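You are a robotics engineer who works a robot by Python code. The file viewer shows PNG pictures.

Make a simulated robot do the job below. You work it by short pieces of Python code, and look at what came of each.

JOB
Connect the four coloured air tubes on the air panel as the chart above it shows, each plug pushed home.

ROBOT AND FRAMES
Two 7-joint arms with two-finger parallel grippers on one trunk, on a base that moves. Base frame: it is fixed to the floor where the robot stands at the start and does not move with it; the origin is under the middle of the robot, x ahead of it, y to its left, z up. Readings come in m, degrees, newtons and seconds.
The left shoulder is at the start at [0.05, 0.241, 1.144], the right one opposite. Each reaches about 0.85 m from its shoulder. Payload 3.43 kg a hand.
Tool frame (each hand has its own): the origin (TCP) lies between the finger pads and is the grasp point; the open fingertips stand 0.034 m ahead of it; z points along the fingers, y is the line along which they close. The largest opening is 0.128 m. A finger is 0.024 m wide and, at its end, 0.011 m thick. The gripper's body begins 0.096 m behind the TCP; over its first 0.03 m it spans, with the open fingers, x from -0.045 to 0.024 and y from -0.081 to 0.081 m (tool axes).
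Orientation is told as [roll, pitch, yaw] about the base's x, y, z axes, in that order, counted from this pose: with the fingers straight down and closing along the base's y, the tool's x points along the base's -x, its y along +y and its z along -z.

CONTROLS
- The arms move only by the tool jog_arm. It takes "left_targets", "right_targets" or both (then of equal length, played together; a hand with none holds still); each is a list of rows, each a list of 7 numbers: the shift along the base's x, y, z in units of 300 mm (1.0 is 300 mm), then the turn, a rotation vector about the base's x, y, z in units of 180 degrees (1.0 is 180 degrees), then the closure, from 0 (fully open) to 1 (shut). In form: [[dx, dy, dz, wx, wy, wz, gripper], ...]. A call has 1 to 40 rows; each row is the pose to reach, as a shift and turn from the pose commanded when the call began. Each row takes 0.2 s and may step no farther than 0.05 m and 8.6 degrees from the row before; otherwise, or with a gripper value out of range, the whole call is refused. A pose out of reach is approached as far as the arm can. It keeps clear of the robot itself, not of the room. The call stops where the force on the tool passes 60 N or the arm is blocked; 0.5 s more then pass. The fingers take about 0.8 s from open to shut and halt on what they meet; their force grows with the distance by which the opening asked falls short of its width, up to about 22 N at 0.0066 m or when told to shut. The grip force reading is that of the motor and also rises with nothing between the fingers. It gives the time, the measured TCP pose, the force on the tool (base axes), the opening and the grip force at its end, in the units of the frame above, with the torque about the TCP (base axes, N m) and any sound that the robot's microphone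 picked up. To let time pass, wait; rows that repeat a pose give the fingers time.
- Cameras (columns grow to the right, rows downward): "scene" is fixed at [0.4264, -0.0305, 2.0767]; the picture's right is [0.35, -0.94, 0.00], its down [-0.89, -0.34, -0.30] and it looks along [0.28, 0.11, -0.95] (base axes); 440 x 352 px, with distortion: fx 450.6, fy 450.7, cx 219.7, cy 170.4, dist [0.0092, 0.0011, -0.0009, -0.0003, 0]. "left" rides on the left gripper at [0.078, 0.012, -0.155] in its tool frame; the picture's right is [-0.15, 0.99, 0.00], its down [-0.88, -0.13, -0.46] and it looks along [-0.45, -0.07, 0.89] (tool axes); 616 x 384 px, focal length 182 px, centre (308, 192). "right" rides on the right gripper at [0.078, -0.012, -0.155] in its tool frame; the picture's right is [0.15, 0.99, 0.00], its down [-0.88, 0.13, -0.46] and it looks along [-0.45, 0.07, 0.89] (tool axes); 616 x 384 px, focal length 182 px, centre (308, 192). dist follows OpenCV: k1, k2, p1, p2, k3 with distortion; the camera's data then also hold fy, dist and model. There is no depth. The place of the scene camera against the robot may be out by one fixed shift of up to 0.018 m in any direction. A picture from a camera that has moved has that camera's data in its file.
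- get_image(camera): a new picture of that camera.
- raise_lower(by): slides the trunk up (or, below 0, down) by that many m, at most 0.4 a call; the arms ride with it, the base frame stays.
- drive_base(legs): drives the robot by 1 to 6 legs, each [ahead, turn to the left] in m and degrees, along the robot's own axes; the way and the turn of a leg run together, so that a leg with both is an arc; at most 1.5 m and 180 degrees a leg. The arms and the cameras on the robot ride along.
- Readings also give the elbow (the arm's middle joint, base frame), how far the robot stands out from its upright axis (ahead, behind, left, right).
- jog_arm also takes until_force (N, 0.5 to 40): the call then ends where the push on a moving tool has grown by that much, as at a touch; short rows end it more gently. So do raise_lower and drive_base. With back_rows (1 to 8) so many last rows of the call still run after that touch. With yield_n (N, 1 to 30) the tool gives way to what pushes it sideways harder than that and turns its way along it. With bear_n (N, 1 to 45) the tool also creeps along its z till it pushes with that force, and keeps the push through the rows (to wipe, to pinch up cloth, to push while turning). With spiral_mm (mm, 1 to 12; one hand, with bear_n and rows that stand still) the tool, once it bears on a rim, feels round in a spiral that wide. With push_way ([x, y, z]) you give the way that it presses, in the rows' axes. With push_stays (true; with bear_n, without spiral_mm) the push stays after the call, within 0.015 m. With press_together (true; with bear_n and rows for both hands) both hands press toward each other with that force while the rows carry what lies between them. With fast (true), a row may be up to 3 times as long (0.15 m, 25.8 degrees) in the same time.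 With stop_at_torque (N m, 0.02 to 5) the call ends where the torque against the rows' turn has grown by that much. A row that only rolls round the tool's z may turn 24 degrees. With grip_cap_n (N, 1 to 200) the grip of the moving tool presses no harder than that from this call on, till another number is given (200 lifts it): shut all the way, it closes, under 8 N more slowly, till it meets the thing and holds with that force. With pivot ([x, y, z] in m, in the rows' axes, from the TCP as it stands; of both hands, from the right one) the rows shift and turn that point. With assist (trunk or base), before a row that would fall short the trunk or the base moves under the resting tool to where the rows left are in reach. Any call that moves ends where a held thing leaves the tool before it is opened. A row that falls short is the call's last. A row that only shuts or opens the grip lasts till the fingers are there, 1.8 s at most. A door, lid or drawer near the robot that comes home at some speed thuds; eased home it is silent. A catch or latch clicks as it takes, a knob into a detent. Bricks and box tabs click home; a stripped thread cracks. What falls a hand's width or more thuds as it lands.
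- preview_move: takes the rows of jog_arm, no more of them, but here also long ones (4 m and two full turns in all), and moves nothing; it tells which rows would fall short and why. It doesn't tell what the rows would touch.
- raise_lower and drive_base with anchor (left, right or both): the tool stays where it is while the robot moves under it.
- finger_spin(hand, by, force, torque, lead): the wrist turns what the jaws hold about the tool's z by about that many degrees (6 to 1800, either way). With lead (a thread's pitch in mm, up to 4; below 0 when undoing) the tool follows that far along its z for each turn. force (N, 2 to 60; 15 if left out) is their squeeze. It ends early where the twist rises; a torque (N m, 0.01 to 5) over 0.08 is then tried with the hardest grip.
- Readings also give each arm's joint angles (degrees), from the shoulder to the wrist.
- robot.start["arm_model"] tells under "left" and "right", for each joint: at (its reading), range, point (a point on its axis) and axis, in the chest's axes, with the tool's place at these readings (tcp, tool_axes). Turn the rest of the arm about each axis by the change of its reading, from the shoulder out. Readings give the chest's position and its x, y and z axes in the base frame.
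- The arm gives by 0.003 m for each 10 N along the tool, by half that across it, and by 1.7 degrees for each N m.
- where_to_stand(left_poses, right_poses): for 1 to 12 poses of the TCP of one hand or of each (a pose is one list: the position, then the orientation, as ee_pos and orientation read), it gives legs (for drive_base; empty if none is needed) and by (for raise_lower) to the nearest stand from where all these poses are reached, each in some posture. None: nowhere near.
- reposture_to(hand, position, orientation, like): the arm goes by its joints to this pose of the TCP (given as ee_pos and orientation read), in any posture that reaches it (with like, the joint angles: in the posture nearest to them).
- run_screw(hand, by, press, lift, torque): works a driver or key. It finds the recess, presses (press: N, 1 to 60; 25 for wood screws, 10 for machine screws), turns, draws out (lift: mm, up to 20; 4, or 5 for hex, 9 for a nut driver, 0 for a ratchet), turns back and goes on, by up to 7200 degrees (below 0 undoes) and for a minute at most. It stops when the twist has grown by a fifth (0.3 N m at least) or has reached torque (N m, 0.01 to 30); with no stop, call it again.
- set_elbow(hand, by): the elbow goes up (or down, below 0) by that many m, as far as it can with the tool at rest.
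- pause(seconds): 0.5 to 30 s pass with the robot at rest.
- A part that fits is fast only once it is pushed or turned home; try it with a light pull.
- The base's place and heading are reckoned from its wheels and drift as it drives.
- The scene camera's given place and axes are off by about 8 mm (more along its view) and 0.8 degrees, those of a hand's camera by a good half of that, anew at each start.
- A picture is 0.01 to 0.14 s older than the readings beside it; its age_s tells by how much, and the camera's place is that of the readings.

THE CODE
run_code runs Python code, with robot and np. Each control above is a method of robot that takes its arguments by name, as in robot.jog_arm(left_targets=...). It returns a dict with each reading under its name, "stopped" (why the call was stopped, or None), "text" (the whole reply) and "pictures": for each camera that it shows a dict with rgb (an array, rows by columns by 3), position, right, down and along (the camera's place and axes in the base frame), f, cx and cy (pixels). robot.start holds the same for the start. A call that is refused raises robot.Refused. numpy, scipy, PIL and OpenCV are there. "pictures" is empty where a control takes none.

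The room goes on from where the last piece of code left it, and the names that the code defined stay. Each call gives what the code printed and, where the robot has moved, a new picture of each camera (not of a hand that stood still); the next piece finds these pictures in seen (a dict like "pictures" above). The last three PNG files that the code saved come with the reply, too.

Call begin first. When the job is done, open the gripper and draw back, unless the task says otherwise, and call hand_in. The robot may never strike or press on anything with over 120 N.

Request:
begin()

```text
The code runs in /workdir/runs/start0.
t: 0.0
left_ee_pos: [0.2424, 0.1832, 1.1372]
left_orientation: [0.0, 0.0, -0.1]
left_ft_force: [-0.2, -0.5, 0.8]
left_wrist_torque: [-0.02, -0.01, 0.0]
left_gripper_width: 0.128
left_grip_force: 0.1
left_joint angles: [110.1, 45.4, -56.3, 127.7, -45.5, 115.2, -82.8]
left_elbow: [0.2626, 0.4495, 1.2322]
right_ee_pos: [0.3018, -0.0351, 1.1533]
right_orientation: [0.0, 0.0, -0.1]
right_ft_force: [-0.3, 0.4, -1.1]
right_wrist_torque: [0.0, 0.02, 0.0]
right_gripper_width: 0.128
right_grip_force: 0.1
right_joint angles: [109.3, 14.4, -62.0, 103.7, -61.4, 115.2, -79.5]
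right_elbow: [0.336, -0.3006, 1.2548]
trunk travel left (down, up): [-0.315, 0.086]
robot x, y, heading: [0.0028, -0.001, -0.0]
stands out: [0.398, 0.28, 0.52, 0.363]
chest position: [-0.0003, 0.0, 1.1429]
chest axes: [[1.0, 0.0, 0.0], [0.0, 1.0, 0.0], [0.0, 0.0, 1.0]]
at 0 s; pictures: scene, right, left
```

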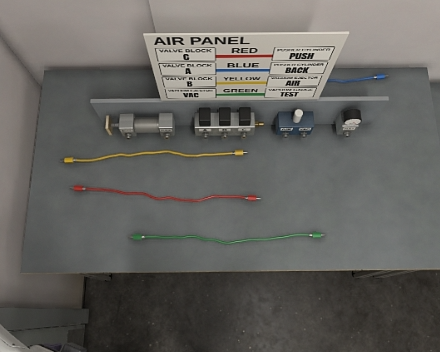

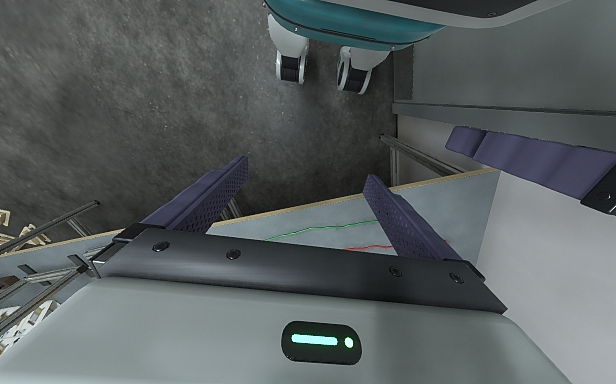

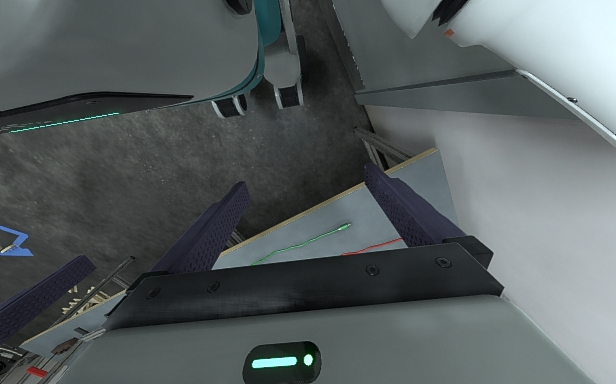

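```python
import numpy as np, cv2
from PIL import Image
s=robot.start
print(s.keys())
for k,v in s['pictures'].items():
    print(k,{a:(b if a!='rgb' else b.shape) for a,b in v.items()})
print(s['arm_model'])
im=s['pictures']['scene']['rgb']
Image.fromarray(im).resize((1760,1408),Image.LANCZOS).save('scene_big.png')
Image.fromarray(im[20:160,80:400]).resize((1920,840),Image.LANCZOS).save('scene_panel.png')
```

```text
dict_keys(['stopped', 'text', 't', 'left_ee_pos', 'left_orientation', 'left_ft_force', 'left_wrist_torque', 'left_gripper_width', 'left_grip_force', 'left_joint angles', 'left_elbow', 'right_ee_pos', 'right_orientation', 'right_ft_force', 'right_wrist_torque', 'right_gripper_width', 'right_grip_force', 'right_joint angles', 'right_elbow', 'trunk travel left (down, up)', 'robot x, y, heading', 'stands out', 'chest position', 'chest axes', 'pictures', 'arm_model'])
scene {'position': array([ 0.4264, -0.0305,  2.0767]), 'right': array([ 0.3517, -0.9361,  0.    ]), 'down': array([-0.8928, -0.3354, -0.3006]), 'along': array([ 0.2814,  0.1057, -0.9537]), 'f': 450.6, 'cx': 219.7, 'cy': 170.4, 'fy': 450.7, 'dist': array([ 0.0092,  0.0011, -0.0009, -0.0003,  0.    ]), 'model': 'radial', 'age_s': 0.11, 'rgb': (352, 440, 3)}
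right {'position': array([ 0.2248, -0.047 ,  1.3087]), 'right': array([-1.462e-01,  9.892e-01,  6.000e-04]), 'down': array([0.8804, 0.1299, 0.4561]), 'along': array([ 0.4511,  0.0672, -0.89  ]), 'f': 182.2, 'cx': 308.0, 'cy': 192.0, 'age_s': 0.017, 'rgb': (384, 616, 3)}
left {'position': array([0.1649, 0.1952, 1.2938]), 'right': array([ 0.1468,  0.9891, -0.0012]), 'down': array([ 0.8809, -0.1302,  0.4549]), 'along': array([ 0.4498, -0.0678, -0.8905]), 'f': 182.2, 'cx': 308.0, 'cy': 192.0, 'age_s': 0.031, 'rgb': (384, 616, 3)}
{'left': {'at': [110.11, 45.4, -56.33, 127.72, -45.52, 115.16, -82.77], 'range': [[-66.0, 170.0], [-23.0, 147.0], [-147.0, 147.0], [2.0, 144.0], [-164.0, 164.0], [-115.0, 115.0], [-172.0, 172.0]], 'point': [[0.05, 0.1767, 0.0], [0.05, 0.2411, 0.0], [0.1113, 0.3074, 0.0225], [0.2617, 0.4502, 0.0893], [0.2657, 0.3681, 0.1428], [0.2424, 0.185, 0.2296], [0.2424, 0.185, 0.1746]], 'axis': [[0.0, -1.0, 0.0], [-0.3439, 0.0, 0.939], [-0.6593, -0.7121, -0.2414], [0.6569, -0.3892, -0.6458], [0.1139, 0.8979, -0.4253], [0.992, -0.1259, 0.0], [0.0, 0.0001, 1.0]], 'slides': [False, False, False, False, False, False, False], 'tcp': [0.2424, 0.1849, -0.0064], 'tool_axes': [[-1.0, 0.0, 0.0], [0.0, 1.0, -0.0001], [0.0, -0.0001, -1.0]]}, 'right': {'at': [109.3, 14.39, -62.0, 103.66, -61.44, 115.16, -79.47], 'range': [[-66.0, 170.0], [-23.0, 147.0], [-147.0, 147.0], [2.0, 144.0], [-164.0, 164.0], [-115.0, 115.0], [-172.0, 172.0]], 'point': [[0.05, -0.1768, 0.0], [0.05, -0.2412, 0.0], [0.135, -0.2643, 0.0298], [0.3344, -0.3011, 0.1095], [0.3366, -0.2165, 0.159], [0.3029, -0.0349, 0.2458], [0.3029, -0.0349, 0.1908]], 'axis': [[0.0, -1.0, 0.0], [0.3305, 0.0, -0.9438], [0.9142, -0.2485, 0.3201], [-0.4019, -0.4547, 0.7948], [-0.1653, 0.8898, 0.4254], [-0.9832, -0.1827, -0.0001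], [0.0, 0.0002, -1.0]], 'slides': [False, False, False, False, False, False, False], 'tcp': [0.3029, -0.0349, 0.0098], 'tool_axes': [[-1.0, 0.0001, 0.0], [0.0001, 1.0, 0.0002], [0.0, 0.0002, -1.0]]}}
at 0 s; pictures: scene_big.png, scene_panel.png
```

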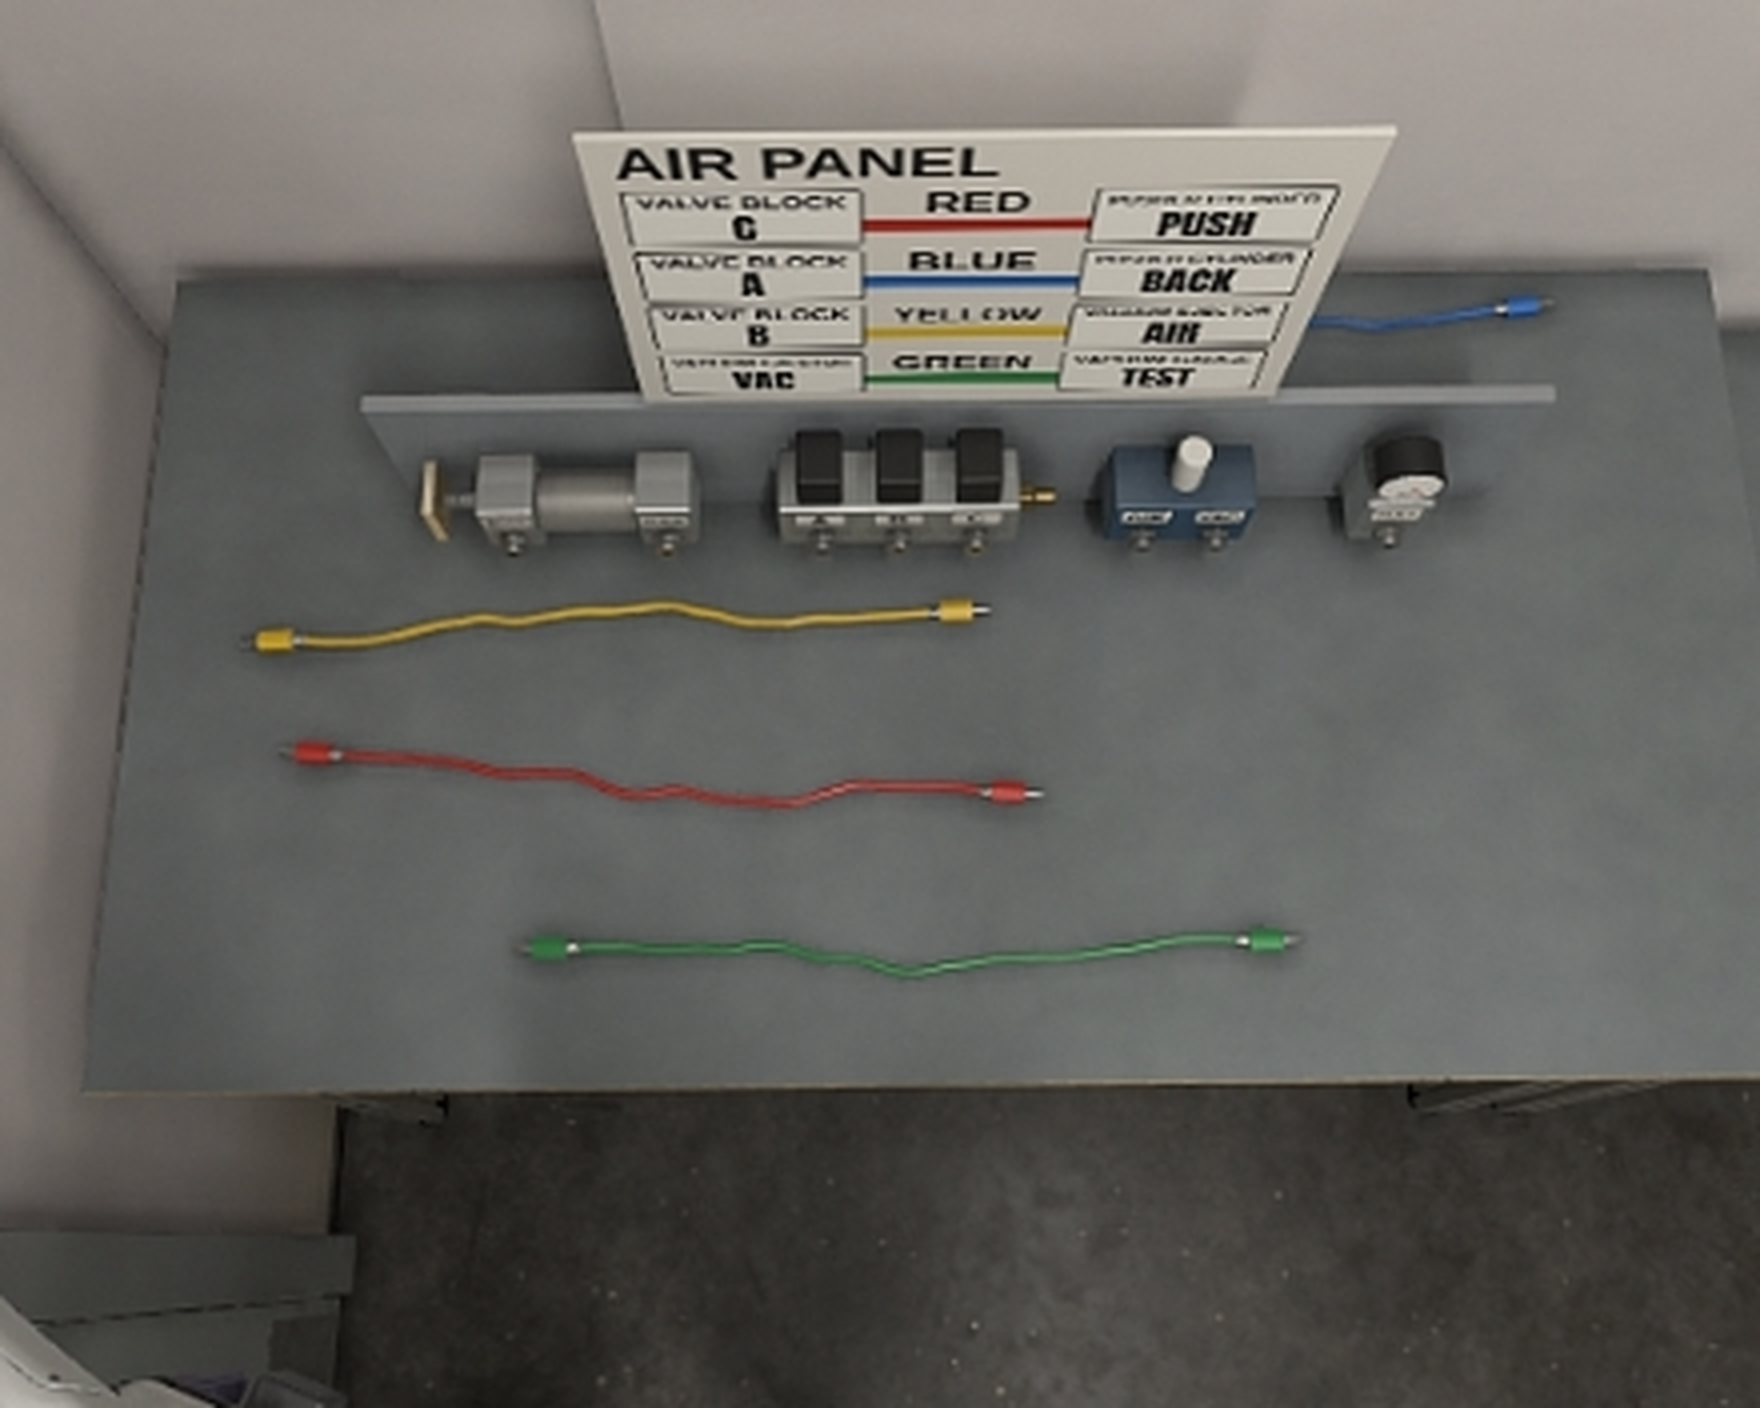

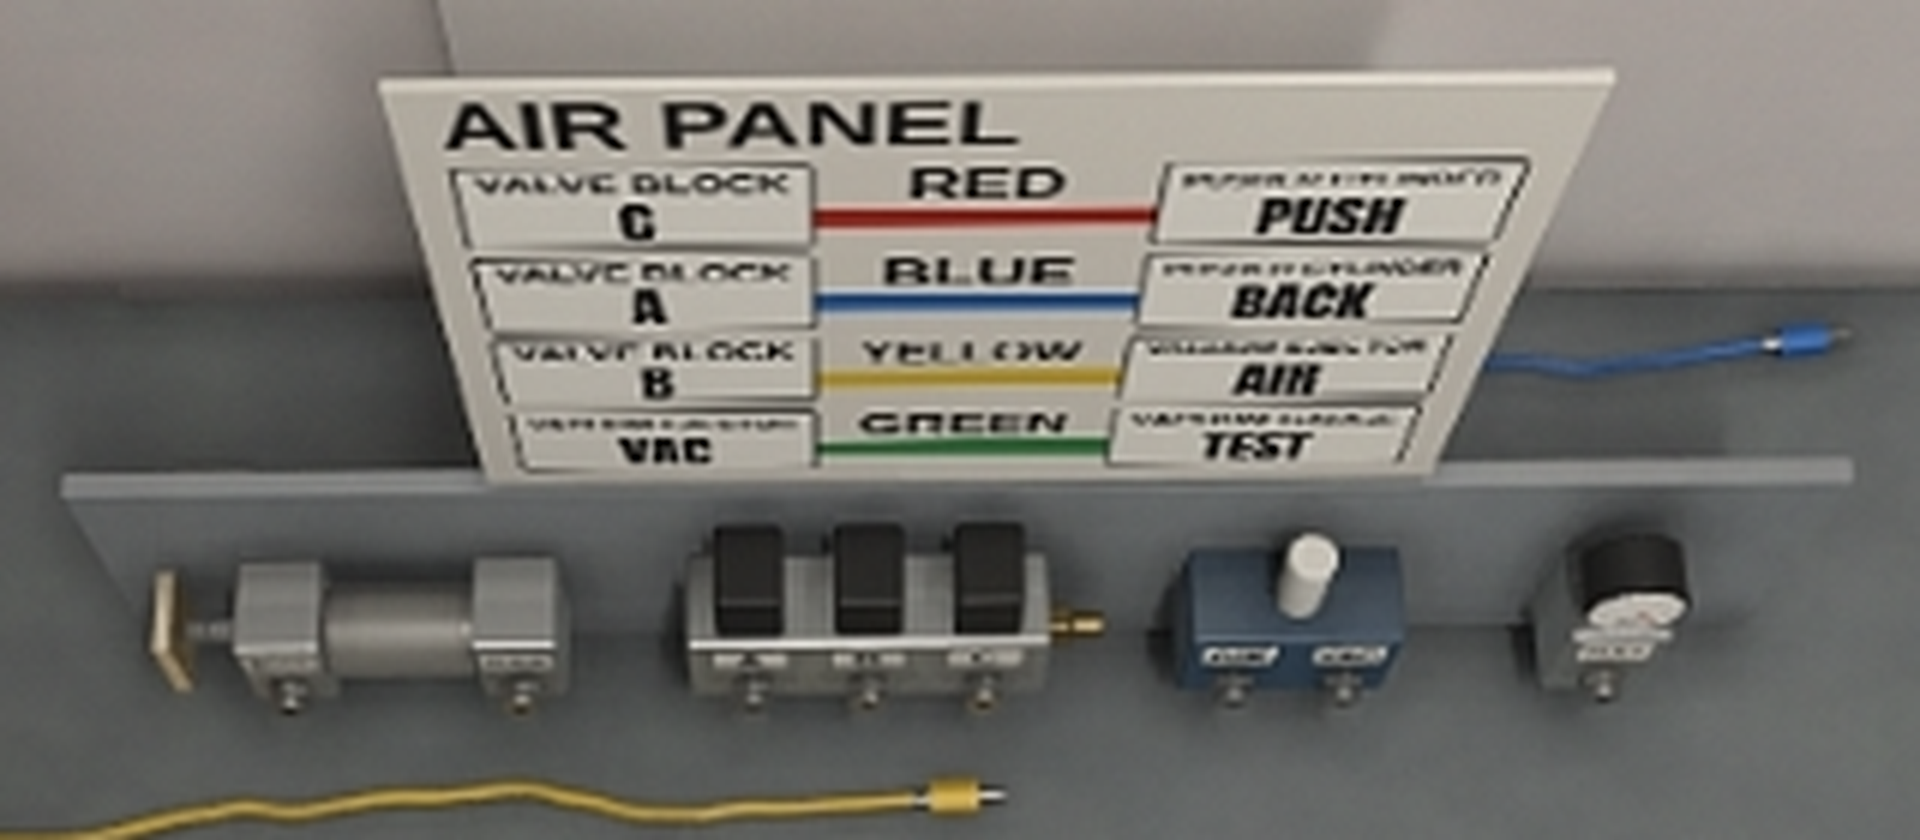

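```python
from scipy.spatial.transform import Rotation as Rot
def ray(p,u,v):
    if 'dist' in p:
        K=np.array([[p['f'],0,p['cx']],[0,p.get('fy',p['f']),p['cy']],[0,0,1]])
        x,y=cv2.undistortPoints(np.array([[[u,v]]],float),K,np.array(p['dist']))[0,0]
    else:
        x=(u-p['cx'])/p['f']; y=(v-p['cy'])/p['f']
    d=p['along']+x*p['right']+y*p['down']
    return np.array(p['position']),d/np.linalg.norm(d)
def proj(p,X):
    d=np.array(X)-p['position']
    z=d@p['along']; x=d@p['right']/z; y=d@p['down']/z
    if 'dist' in p:
        k1,k2,p1,p2,k3=p['dist']; r2=x*x+y*y
        x,y=x*(1+k1*r2+k2*r2*r2)+2*p1*x*y+p2*(r2+2*x*x), y*(1+k1*r2+k2*r2*r2)+p1*(r2+2*y*y)+2*p2*x*y
    return np.array([p['cx']+p['f']*x,p['cy']+p.get('fy',p['f'])*y])
def tri(obs):
    A=np.zeros((3,3));b=np.zeros(3)
    rs=[ray(*o) for o in obs]
    for o,d in rs:
        M=np.eye(3)-np.outer(d,d);A+=M;b+=M@o
    X=np.linalg.solve(A,b)
    return X,[round(float(np.linalg.norm(np.cross(X-o,d))),4) for o,d in rs]
def onz(p,u,v,z):
    o,d=ray(p,u,v);return o+d*(z-o[2])/d[2]
np.set_printoptions(precision=4,suppress=True,linewidth=150)
P=s['pictures'];S0=P['scene']
print(tri([(S0,20.5,272.5),(P['right'],499,169),(P['left'],437,148)]))
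print(tri([(S0,137,237),(P['left'],344,227)]))
Image.fromarray(P['left']['rgb']).resize((1848,1152),Image.LANCZOS).save('l.png')
Image.fromarray(P['right']['rgb']).resize((1848,1152),Image.LANCZOS).save('r.png')
```

```text
(array([0.3278, 0.5167, 0.8141]), [0.005, 0.0066, 0.003])
(array([0.5319, 0.2528, 0.8386]), [0.0006, 0.0006])
at 0 s; pictures: l.png, r.png
```

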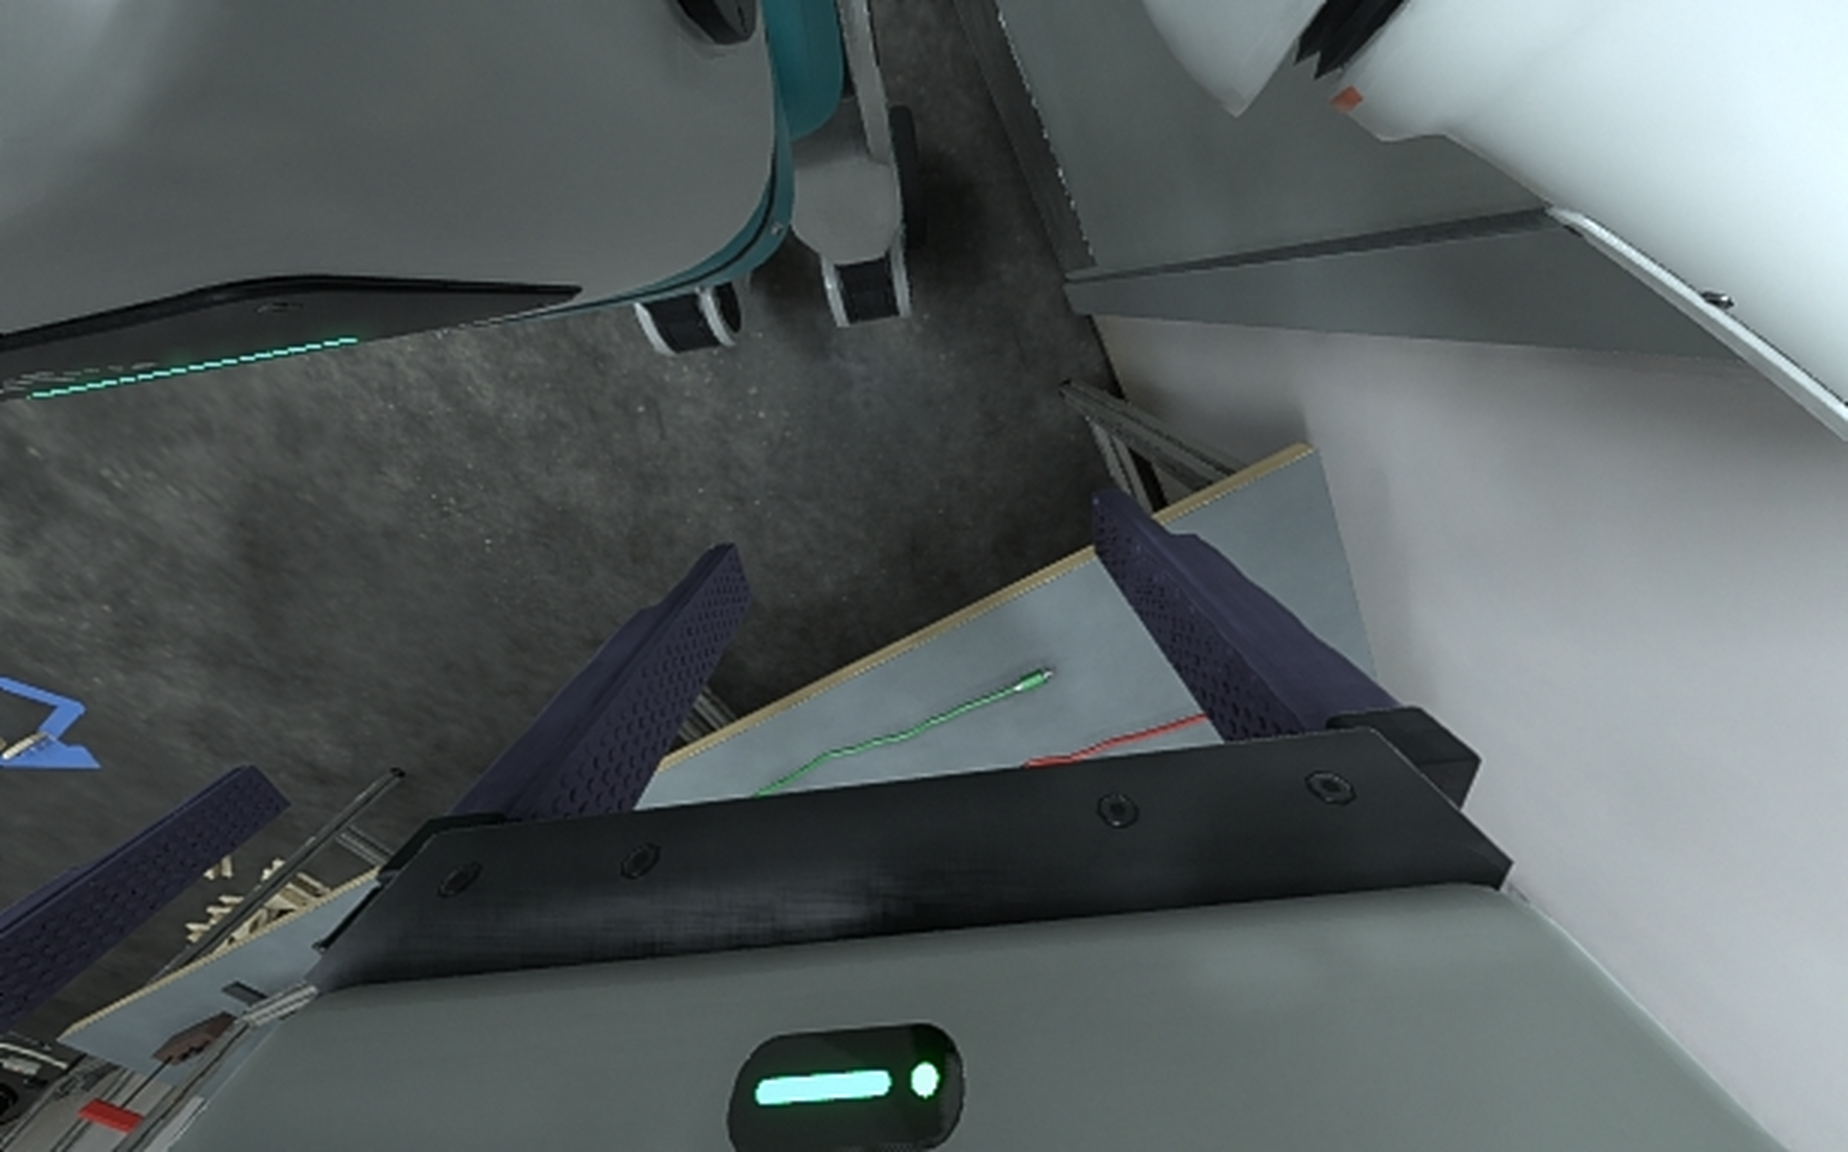

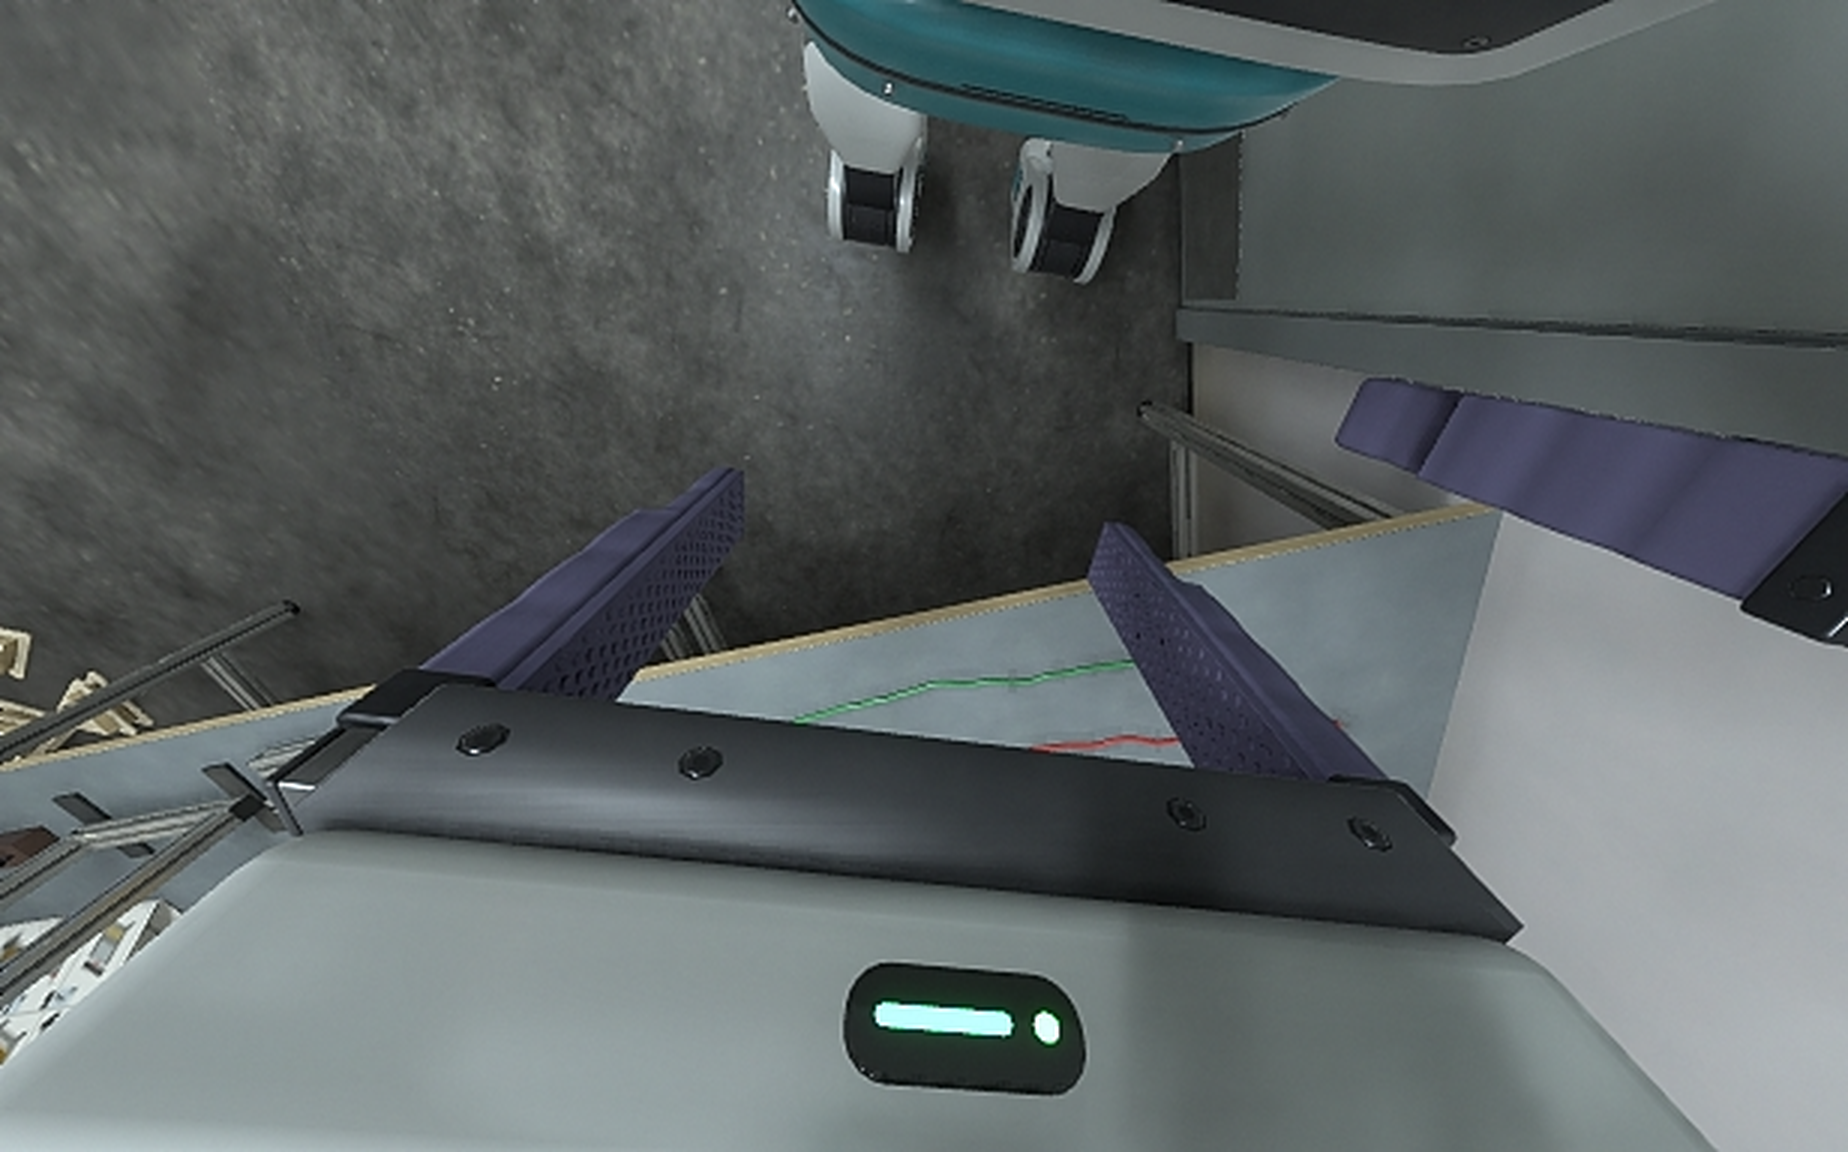

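```python
ZT=0.82
pts={'FL':(84,1091),'FR?':(1759,1078),'BL':(177,281),'BR':(1708,268),'gL':(547,948),'gR':(1268,938),'rL':(315,753),'rR':(1009,792),'yL':(274,640),'yR':(957,609),'bR':(1523,306),'b..':(1312,321),
'panelbotL':(415,500),'panelbot':(1300,497),'panelbotR':(1490,497)}
a=onz(S0,84/4-.375,1091/4-.375,ZT);b=onz(S0,1759/4-.375,1078/4-.375,ZT)
ey=(a-b)/np.linalg.norm(a-b);ex=np.cross(ey,[0,0,1]);TH=np.degrees(np.arctan2(ex[1],ex[0]));print(TH)
for k,(u,v) in pts.items():
    X=onz(S0,u/4-.375,v/4-.375,ZT);print(k,X,round(X@ex,3),round(X@ey,3))
def onplane(p,u,v,n,c):
    o,d=ray(p,u,v);return o+d*(c-o@n)/(d@n)
xp=onz(S0,1300/4-.375,497/4-.375,ZT)@ex
for k,(u,v) in {'ptopL':(362,412),'ptopR':(1555,400),'chartTL':(574,135),'chartTR':(1396,130),'chartBL':(645,400),'chartBR':(1277,396)}.items():
    X=onplane(S0,u/4-.375,v/4-.375,ex,xp);print(k,X,round(X@ex,3),round(X@ey,3))
for z in (0.85,0.88,0.9):
  for k,(u,v) in {'p1':(513,546),'p2':(667,546),'A':(822,545),'B':(899,544),'C':(976,543),'AIR':(1142,542),'VAC':(1215,542),'TEST':(1388,539)}.items():
    X=onz(S0,u/4-.375,v/4-.375,z);print(k,X,round(X@ex,3),round(X@ey,3))
```

```text
21.022878993969915
FL [0.3337 0.5138 0.82  ] 0.496 0.36
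FR? [ 0.7434 -0.5522  0.82  ] 0.496 -0.782
BL [0.9124 0.7411 0.82  ] 1.118 0.364
BR [ 1.3459 -0.3802  0.82  ] 1.12 -0.838
gL [0.5337 0.2585 0.82  ] 0.591 0.05
gR [ 0.7175 -0.211   0.82  ] 0.594 -0.454
rL [0.6042 0.4719 0.82  ] 0.733 0.224
rR [ 0.753  -0.0065  0.82  ] 0.701 -0.276
yL [0.6713 0.5379 0.82  ] 0.82 0.261
yR [0.871  0.0758 0.82  ] 0.84 -0.242
bR [ 1.2627 -0.2528  0.82  ] 1.088 -0.689
b.. [ 1.1924 -0.1023  0.82  ] 1.076 -0.523
panelbotL [0.8092 0.4882 0.82  ] 0.931 0.165
panelbot [ 1.0465 -0.1362  0.82  ] 0.928 -0.503
panelbotR [ 1.0967 -0.2703  0.82  ] 0.927 -0.646
ptopL [0.8078 0.4849 0.9744] 0.928 0.163
ptopR [ 1.095  -0.2624  0.98  ] 0.928 -0.638
chartTL [0.8771 0.3046 1.2875] 0.928 -0.03
chartTR [ 1.0267 -0.0846  1.2871] 0.928 -0.447
chartBL [0.8767 0.3057 0.9898] 0.928 -0.029
chartBR [ 1.0275 -0.0867  0.9893] 0.928 -0.45
p1 [0.7922 0.3936 0.85  ] 0.881 0.083
p2 [0.8318 0.2883 0.85  ] 0.88 -0.029
A [0.8724 0.1826 0.85  ] 0.88 -0.143
B [0.893  0.1301 0.85  ] 0.88 -0.199
C [0.9135 0.0777 0.85  ] 0.881 -0.255
AIR [ 0.9569 -0.0357  0.85  ] 0.88 -0.377
VAC [ 0.9757 -0.0857  0.85  ] 0.88 -0.43
TEST [ 1.0223 -0.2034  0.85  ] 0.881 -0.557
p1 [0.7833 0.3832 0.88  ] 0.869 0.077
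p2 [0.8219 0.2805 0.88  ] 0.868 -0.033
A [0.8615 0.1774 0.88  ] 0.868 -0.144
B [0.8816 0.1262 0.88  ] 0.868 -0.198
C [0.9016 0.0751 0.88  ] 0.869 -0.253
AIR [ 0.9439 -0.0356  0.88  ] 0.868 -0.372
VAC [ 0.9622 -0.0843  0.88  ] 0.868 -0.424
TEST [ 1.0077 -0.1992  0.88  ] 0.869 -0.547
p1 [0.7773 0.3763 0.9   ] 0.861 0.072
p2 [0.8153 0.2753 0.9   ] 0.86 -0.035
A [0.8543 0.1739 0.9   ] 0.86 -0.144
B [0.874  0.1236 0.9   ] 0.86 -0.198
C [0.8937 0.0733 0.9   ] 0.86 -0.252
AIR [ 0.9353 -0.0355  0.9   ] 0.86 -0.369
VAC [ 0.9533 -0.0834  0.9   ] 0.86 -0.42
TEST [ 0.998  -0.1964  0.9   ] 0.861 -0.541
at 0 s; pictures: none, as the robot has not moved
```

```python
R0=np.diag([-1.,1,-1])
ST=dict(s)
GR={'left':0.0,'right':0.0}
def upd(r):
    for k,v in r.items():
        if k!='pictures': ST[k]=v
    return r
def Rof(o): return Rot.from_euler('xyz',o,degrees=True).as_matrix()@R0
def Oof(R): return Rot.from_matrix(R@R0).as_euler('xyz',degrees=True)
def pose(h): return np.array(ST[h+'_ee_pos'],float),Rof(ST[h+'_orientation'])
def rows_to(h,way,g=None,step=0.04,ang=7.5,hold=0):
    p0,Ra=pose(h); rows=[]; pp,Rp=p0,Ra
    g=GR[h] if g is None else g
    for p,R in way:
        p=pp if p is None else np.array(p,float); R=Rp if R is None else R
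        rv=Rot.from_matrix(R@Rp.T).as_rotvec()
        n=max(1,int(np.ceil(max(np.linalg.norm(p-pp)/step,np.degrees(np.linalg.norm(rv))/ang))))
        for i in range(1,n+1):
            t=i/n; Ri=Rot.from_rotvec(rv*t).as_matrix()@Rp
            rows.append(list((pp+(p-pp)*t-p0)/0.3)+list(Rot.from_matrix(Ri@Ra.T).as_rotvec()/np.pi)+[g])
        pp,Rp=p,R
    rows+= [rows[-1]]*hold
    return [[float(x) for x in r] for r in rows]
def brief(h,r=None):
    r=r or ST
    print(h,'t',r['t'],'stop:',r.get('stopped'),'uvz',T(r[h+'_ee_pos']),'ori',np.array(r[h+'_orientation'])-[0,0,TH],'F',T(r[h+'_ft_force']).round(1),'w',r[h+'_gripper_width'],'gf',r[h+'_grip_force'],'q',r[h+'_joint angles'],'elb',T(r[h+'_elbow']).round(3))
    ex_=[k for k in r if 'sound' in k or 'heard' in k]
    for k in ex_: print('  ',k,r[k])
def go(h,way,g=None,step=0.04,ang=7.5,hold=0,quiet=False,**kw):
    rows=rows_to(h,way,g,step,ang,hold)
    assert len(rows)<=40,len(rows)
    if g is not None: GR[h]=g
    r=upd(robot.jog_arm(**{h+'_targets':rows},**kw))
    if not quiet: brief(h,r)
    return r
def prev(h,way,**k):
    r=robot.preview_move(**{h+'_targets':rows_to(h,way,**k)}); print(r['text']); return r
EZ=np.array([0,0,1.])
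def T(X): X=np.array(X,float); return np.array([X@ex,X@ey,X[2]])
def W(u,v,z): return u*ex+v*ey+z*EZ
def RT(tilt,yaw,roll=0): return Rof([roll,-tilt,yaw+TH])
def save(p,name,sc=3,box=None,flip=False):
    im=p['rgb']
    if box: im=im[box[1]:box[3],box[0]:box[2]]
    I=Image.fromarray(im).resize((im.shape[1]*sc,im.shape[0]*sc),Image.LANCZOS)
    if flip: I=I.rotate(180)
    I.save(name)
w=[([0.36,-0.25,1.2],Rof([0,-55,-45]))]
prev('right',w)
```

```text
every row is in reach
at 0 s; pictures: scene
```

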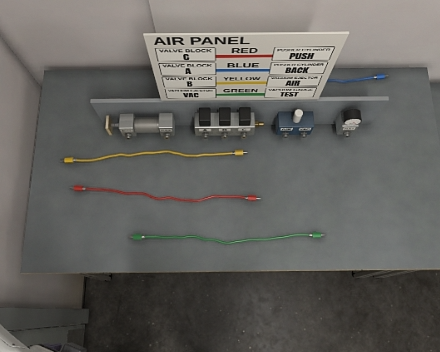

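```python
r=go('right',w);print(r['text']);print(r.keys())
LK1=r['pictures']['right'];save(LK1,'a.png',3,flip=True)
```

```text
right t 2.5 stop: None uvz [ 0.247  -0.3637  1.2018] ori [  0.1    -55.     -65.9229] F [-0.1 -0.2  0.6] w 0.128 gf 0.1 q [153.4, 36.2, -105.4, 131.1, -80.7, 112.5, -58.2] elb [ 0.015 -0.446  1.372]
t: 2.5
left_ee_pos: [0.2425, 0.1835, 1.1372]
left_orientation: [0.0, 0.0, -0.1]
left_ft_force: [0.1, 0.2, -0.4]
left_wrist_torque: [-0.01, 0.05, 0.01]
left_gripper_width: 0.128
left_grip_force: 0.1
left_joint angles: [110.1, 45.4, -56.3, 127.7, -45.5, 115.2, -82.8]
left_elbow: [0.2626, 0.4495, 1.2322]
right_ee_pos: [0.361, -0.2509, 1.2018]
right_orientation: [0.1, -55.0, -44.9]
right_ft_force: [0.0, -0.2, 0.6]
right_wrist_torque: [0.03, -0.01, -0.03]
right_gripper_width: 0.128
right_grip_force: 0.1
right_joint angles: [153.4, 36.2, -105.4, 131.1, -80.7, 112.5, -58.2]
right_elbow: [0.174, -0.4106, 1.3724]
right joints allow a turn about the tool's z of: [230.0, -110.0]
trunk travel left (down, up): [-0.315, 0.086]
robot x, y, heading: [0.0028, -0.001, -0.0]
stands out: [0.439, 0.28, 0.521, 0.473]
chest position: [-0.0003, 0.0002, 1.1429]
chest axes: [[1.0, 0.0, 0.0], [0.0, 1.0, -0.0002], [0.0, 0.0002, 1.0]]
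dict_keys(['stopped', 'text', 't', 'left_ee_pos', 'left_orientation', 'left_ft_force', 'left_wrist_torque', 'left_gripper_width', 'left_grip_force', 'left_joint angles', 'left_elbow', 'right_ee_pos', 'right_orientation', 'right_ft_force', 'right_wrist_torque', 'right_gripper_width', 'right_grip_force', 'right_joint angles', 'right_elbow', "right joints allow a turn about the tool's z of", 'trunk travel left (down, up)', 'robot x, y, heading', 'stands out', 'chest position', 'chest axes', 'pictures'])
Traceback (most recent call last):
  File "code5", line 3, in <module>
    LK1=r['pictures']['right'];save(LK1,'a.png',3,flip=True)
        ~~~~~~~~~~~~~^^^^^^^^^
KeyError: 'right'
at 2 s; pictures: scene, right
```

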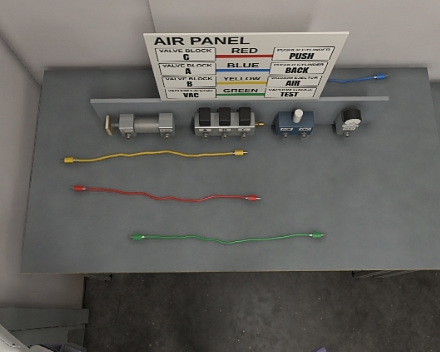

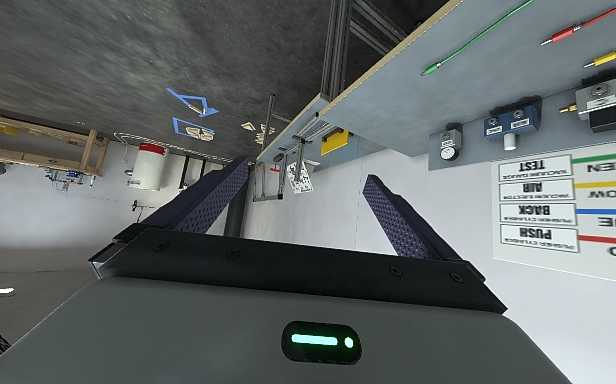

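```python
print(r['pictures'].keys())
def img(c):
    r=robot.get_image(camera=c); return r['pictures'][c]
LK1=seen['right'];save(LK1,'a.png',3,flip=True)
print({a:b for a,b in LK1.items() if a!='rgb'})
for nm,(u,v) in {'corner':(330,101),'c2':(321,93),'far':(256,163),'leg':(325,90),'leg2':(273,94)}.items(): print(nm,T(onz(LK1,u,v,ZT)),T(onz(LK1,u,v,0)))
```

```text
dict_keys([])
{'position': array([ 0.2315, -0.1375,  1.2286]), 'right': array([ 0.6379,  0.7608, -0.1194]), 'down': array([ 0.1843, -0.0002,  0.9829]), 'along': array([ 0.7478, -0.6489, -0.1403]), 'f': 182.2, 'cx': 308.0, 'cy': 192.0, 'age_s': 0.026}
corner [ 0.4732 -0.7068  0.82  ] [ 1.0882 -1.7009  0.    ]
c2 [ 0.4263 -0.6922  0.82  ] [ 0.9472 -1.6572  0.    ]
far [ 0.4624 -1.7682  0.82  ] [ 1.0556 -4.8925  0.    ]
leg [ 0.4288 -0.6726  0.82  ] [ 0.9547 -1.598   0.    ]
leg2 [ 0.297  -0.8001  0.82  ] [ 0.5584 -1.9815  0.    ]
at 2 s; pictures: a.png
```

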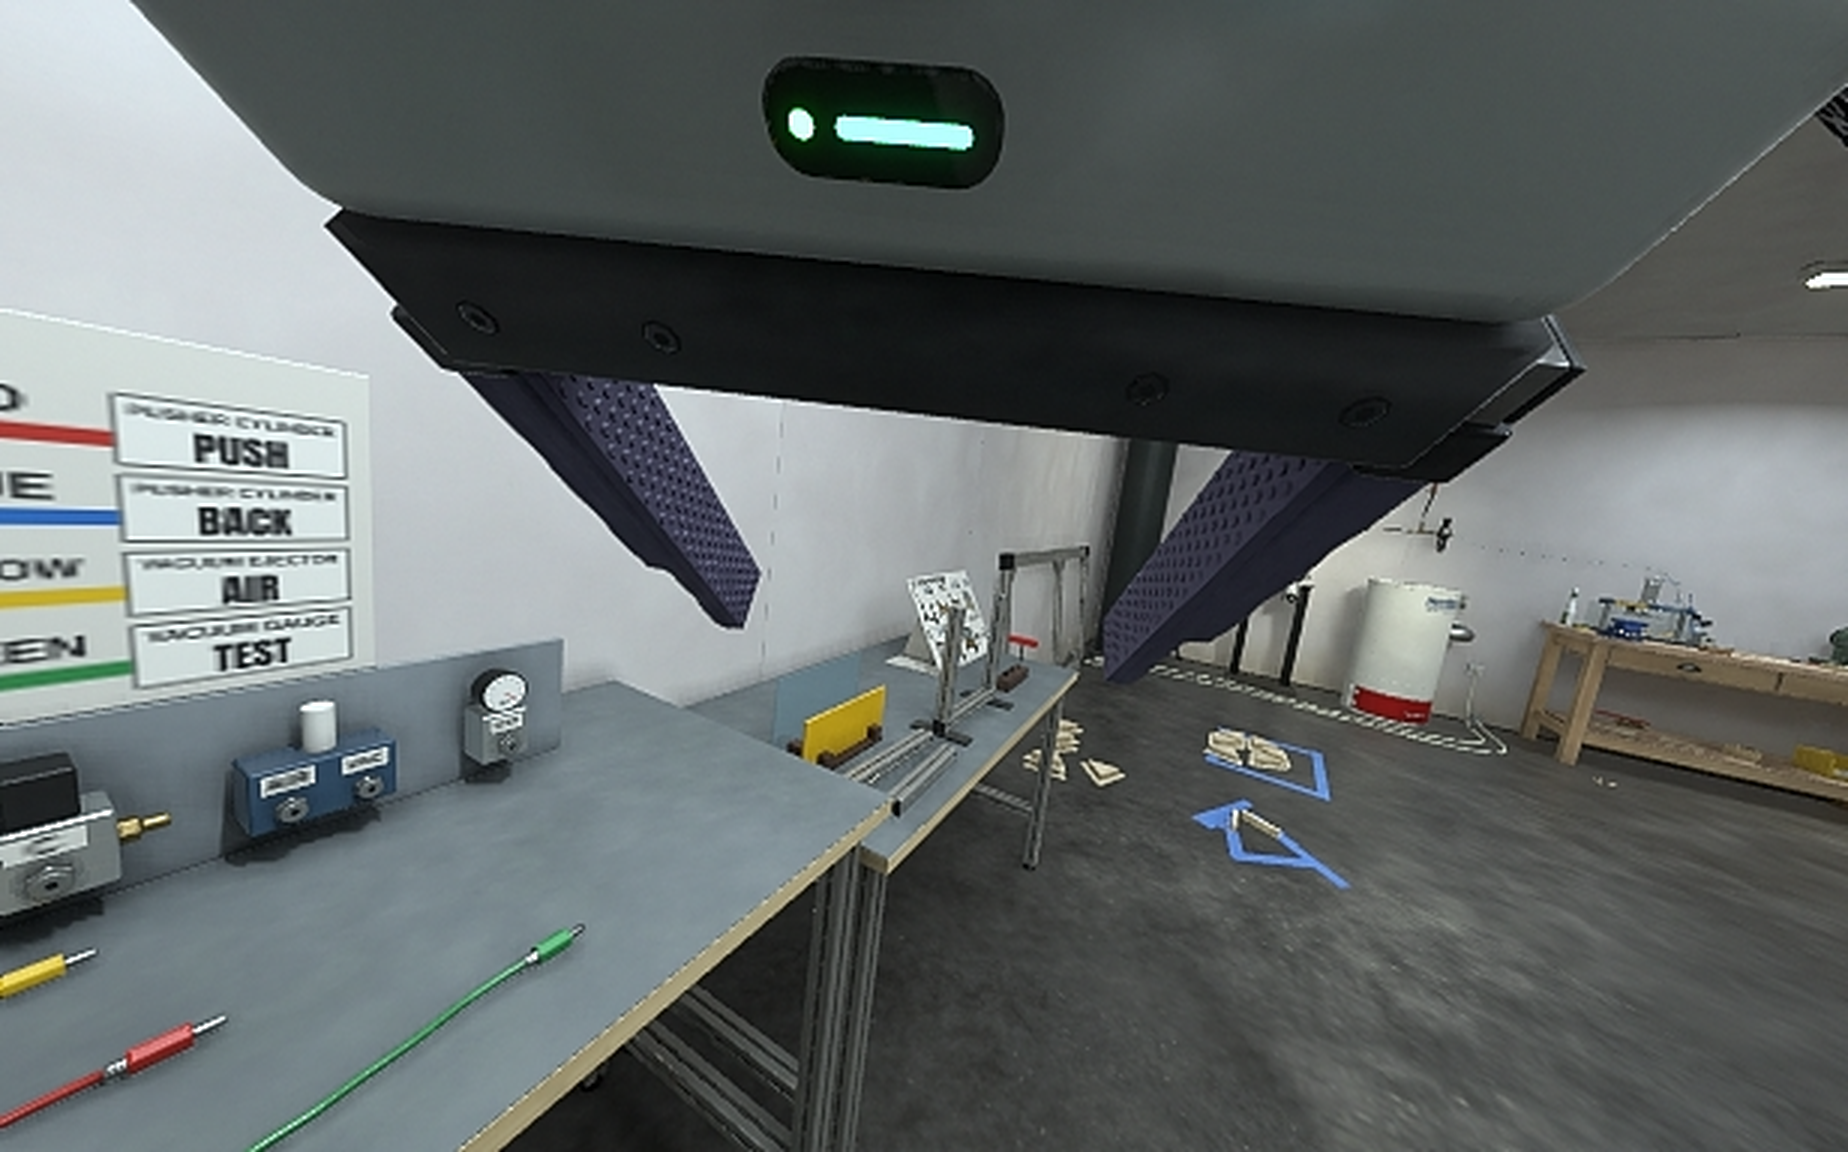

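```python
for nm,(u,v) in {'frame1':(355,93),'frame2':(357,103),'leg':(355,128),'wheelL':(291,107),'wheelR':(232,116),'doorback':(320,0)}.items(): X=onz(P['left'],u,v,0);print(nm,X,T(X))
for nm,(u,v) in {'frame1':(392,103),'leg':(381,136),'wheelL':(355,93),'wheelR':(290,83),'legR':(97,203),'legmid':(240,215)}.items(): X=onz(P['right'],u,v,0);print(nm,X,T(X))
def f3(u,v): return (616-1-(u/3-1/3),384-1-(v/3-1/3))
def s4(u,v): return (u/4-.375,v/4-.375)
for nm,a,b in [('gR',(1268,938),(554,944)),('rR',(1009,792),(160,1046)),('yR',(957,609),(33,972)),('TEST',(1388,539),(511,745)),('VAC',(1215,542),(372,789)),('AIR',(1142,542),(294,811)),('C',(976,543),(54,885)),('ptopR',(1555,400),(563,640)),('BR',(1708,268),(617,681)),('chartTR',(1396,130),(370,377))]:
    X,e=tri([(S0,*s4(*a)),(LK1,*f3(*b))]);print(nm,T(X),e)
```

```text
frame1 [0.1752 0.4886 0.    ] [0.3388 0.3933 0.    ]
frame2 [0.2335 0.4995 0.    ] [0.3971 0.3825 0.    ]
leg [0.3844 0.4822 0.    ] [0.5318 0.3122 0.    ]
wheelL [0.1944 0.0786 0.    ] [0.2097 0.0037 0.    ]
wheelR [ 0.1902 -0.3153  0.    ] [ 0.0644 -0.3626  0.    ]
doorback [-0.2779  0.3223  0.    ] [-0.1437  0.4005  0.    ]
frame1 [0.1703 0.4939 0.    ] [0.3361 0.3999 0.    ]
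leg [0.3797 0.4913 0.    ] [0.5307 0.3223 0.    ]
wheelL [0.15   0.2426 0.    ] [0.2271 0.1727 0.    ]
wheelR [ 0.156  -0.1688  0.    ] [ 0.085  -0.2135  0.    ]
legR [ 1.246  -1.6701  0.    ] [ 0.564  -2.0059  0.    ]
legmid [ 1.1942 -0.4959 -0.    ] [ 0.9369 -0.8913 -0.    ]
gR [ 0.5958 -0.4493  0.8203] [0.0052, 0.0052]
rR [ 0.6993 -0.269   0.8259] [0.0067, 0.0067]
yR [ 0.8376 -0.2346  0.8269] [0.0068, 0.0068]
TEST [ 0.8747 -0.5446  0.8708] [0.0059, 0.0059]
VAC [ 0.8735 -0.42    0.8689] [0.0063, 0.0063]
AIR [ 0.8729 -0.3667  0.8708] [0.0066, 0.0066]
C [ 0.8727 -0.2472  0.8695] [0.0068, 0.0068]
ptopR [ 0.9333 -0.634   0.9738] [0.0065, 0.0065]
BR [ 1.128  -0.8386  0.8094] [0.0048, 0.0048]
chartTR [ 0.9338 -0.443   1.2805] [0.0065, 0.0065]
at 2 s; pictures: none, as the robot has not moved
```

```python
w=[([0.40,-0.33,1.1],Rof([0,-20,-100])),([0.36,-0.36,1.0],Rof([0,-20,-200]))]
r=prev('right',w)
if 'every row' in r['text']:
    r=go('right',w);print(r['stands out'])
    B1=img('right');save(B1,'a.png',3,flip=True)
```

```text
every row is in reach
right t 7.6 stop: None uvz [ 0.2067 -0.4644  0.9997] ori [ -0.3    -20.2    138.6771] F [-0.7 -0.3  1.1] w 0.128 gf 0.1 q [133.3, 65.1, -130.8, 100.6, -58.0, 99.7, 50.0] elb [-0.031 -0.54   1.23 ]
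[0.51, 0.28, 0.52, 0.585]
at 8 s; pictures: scene, right, a.png
```

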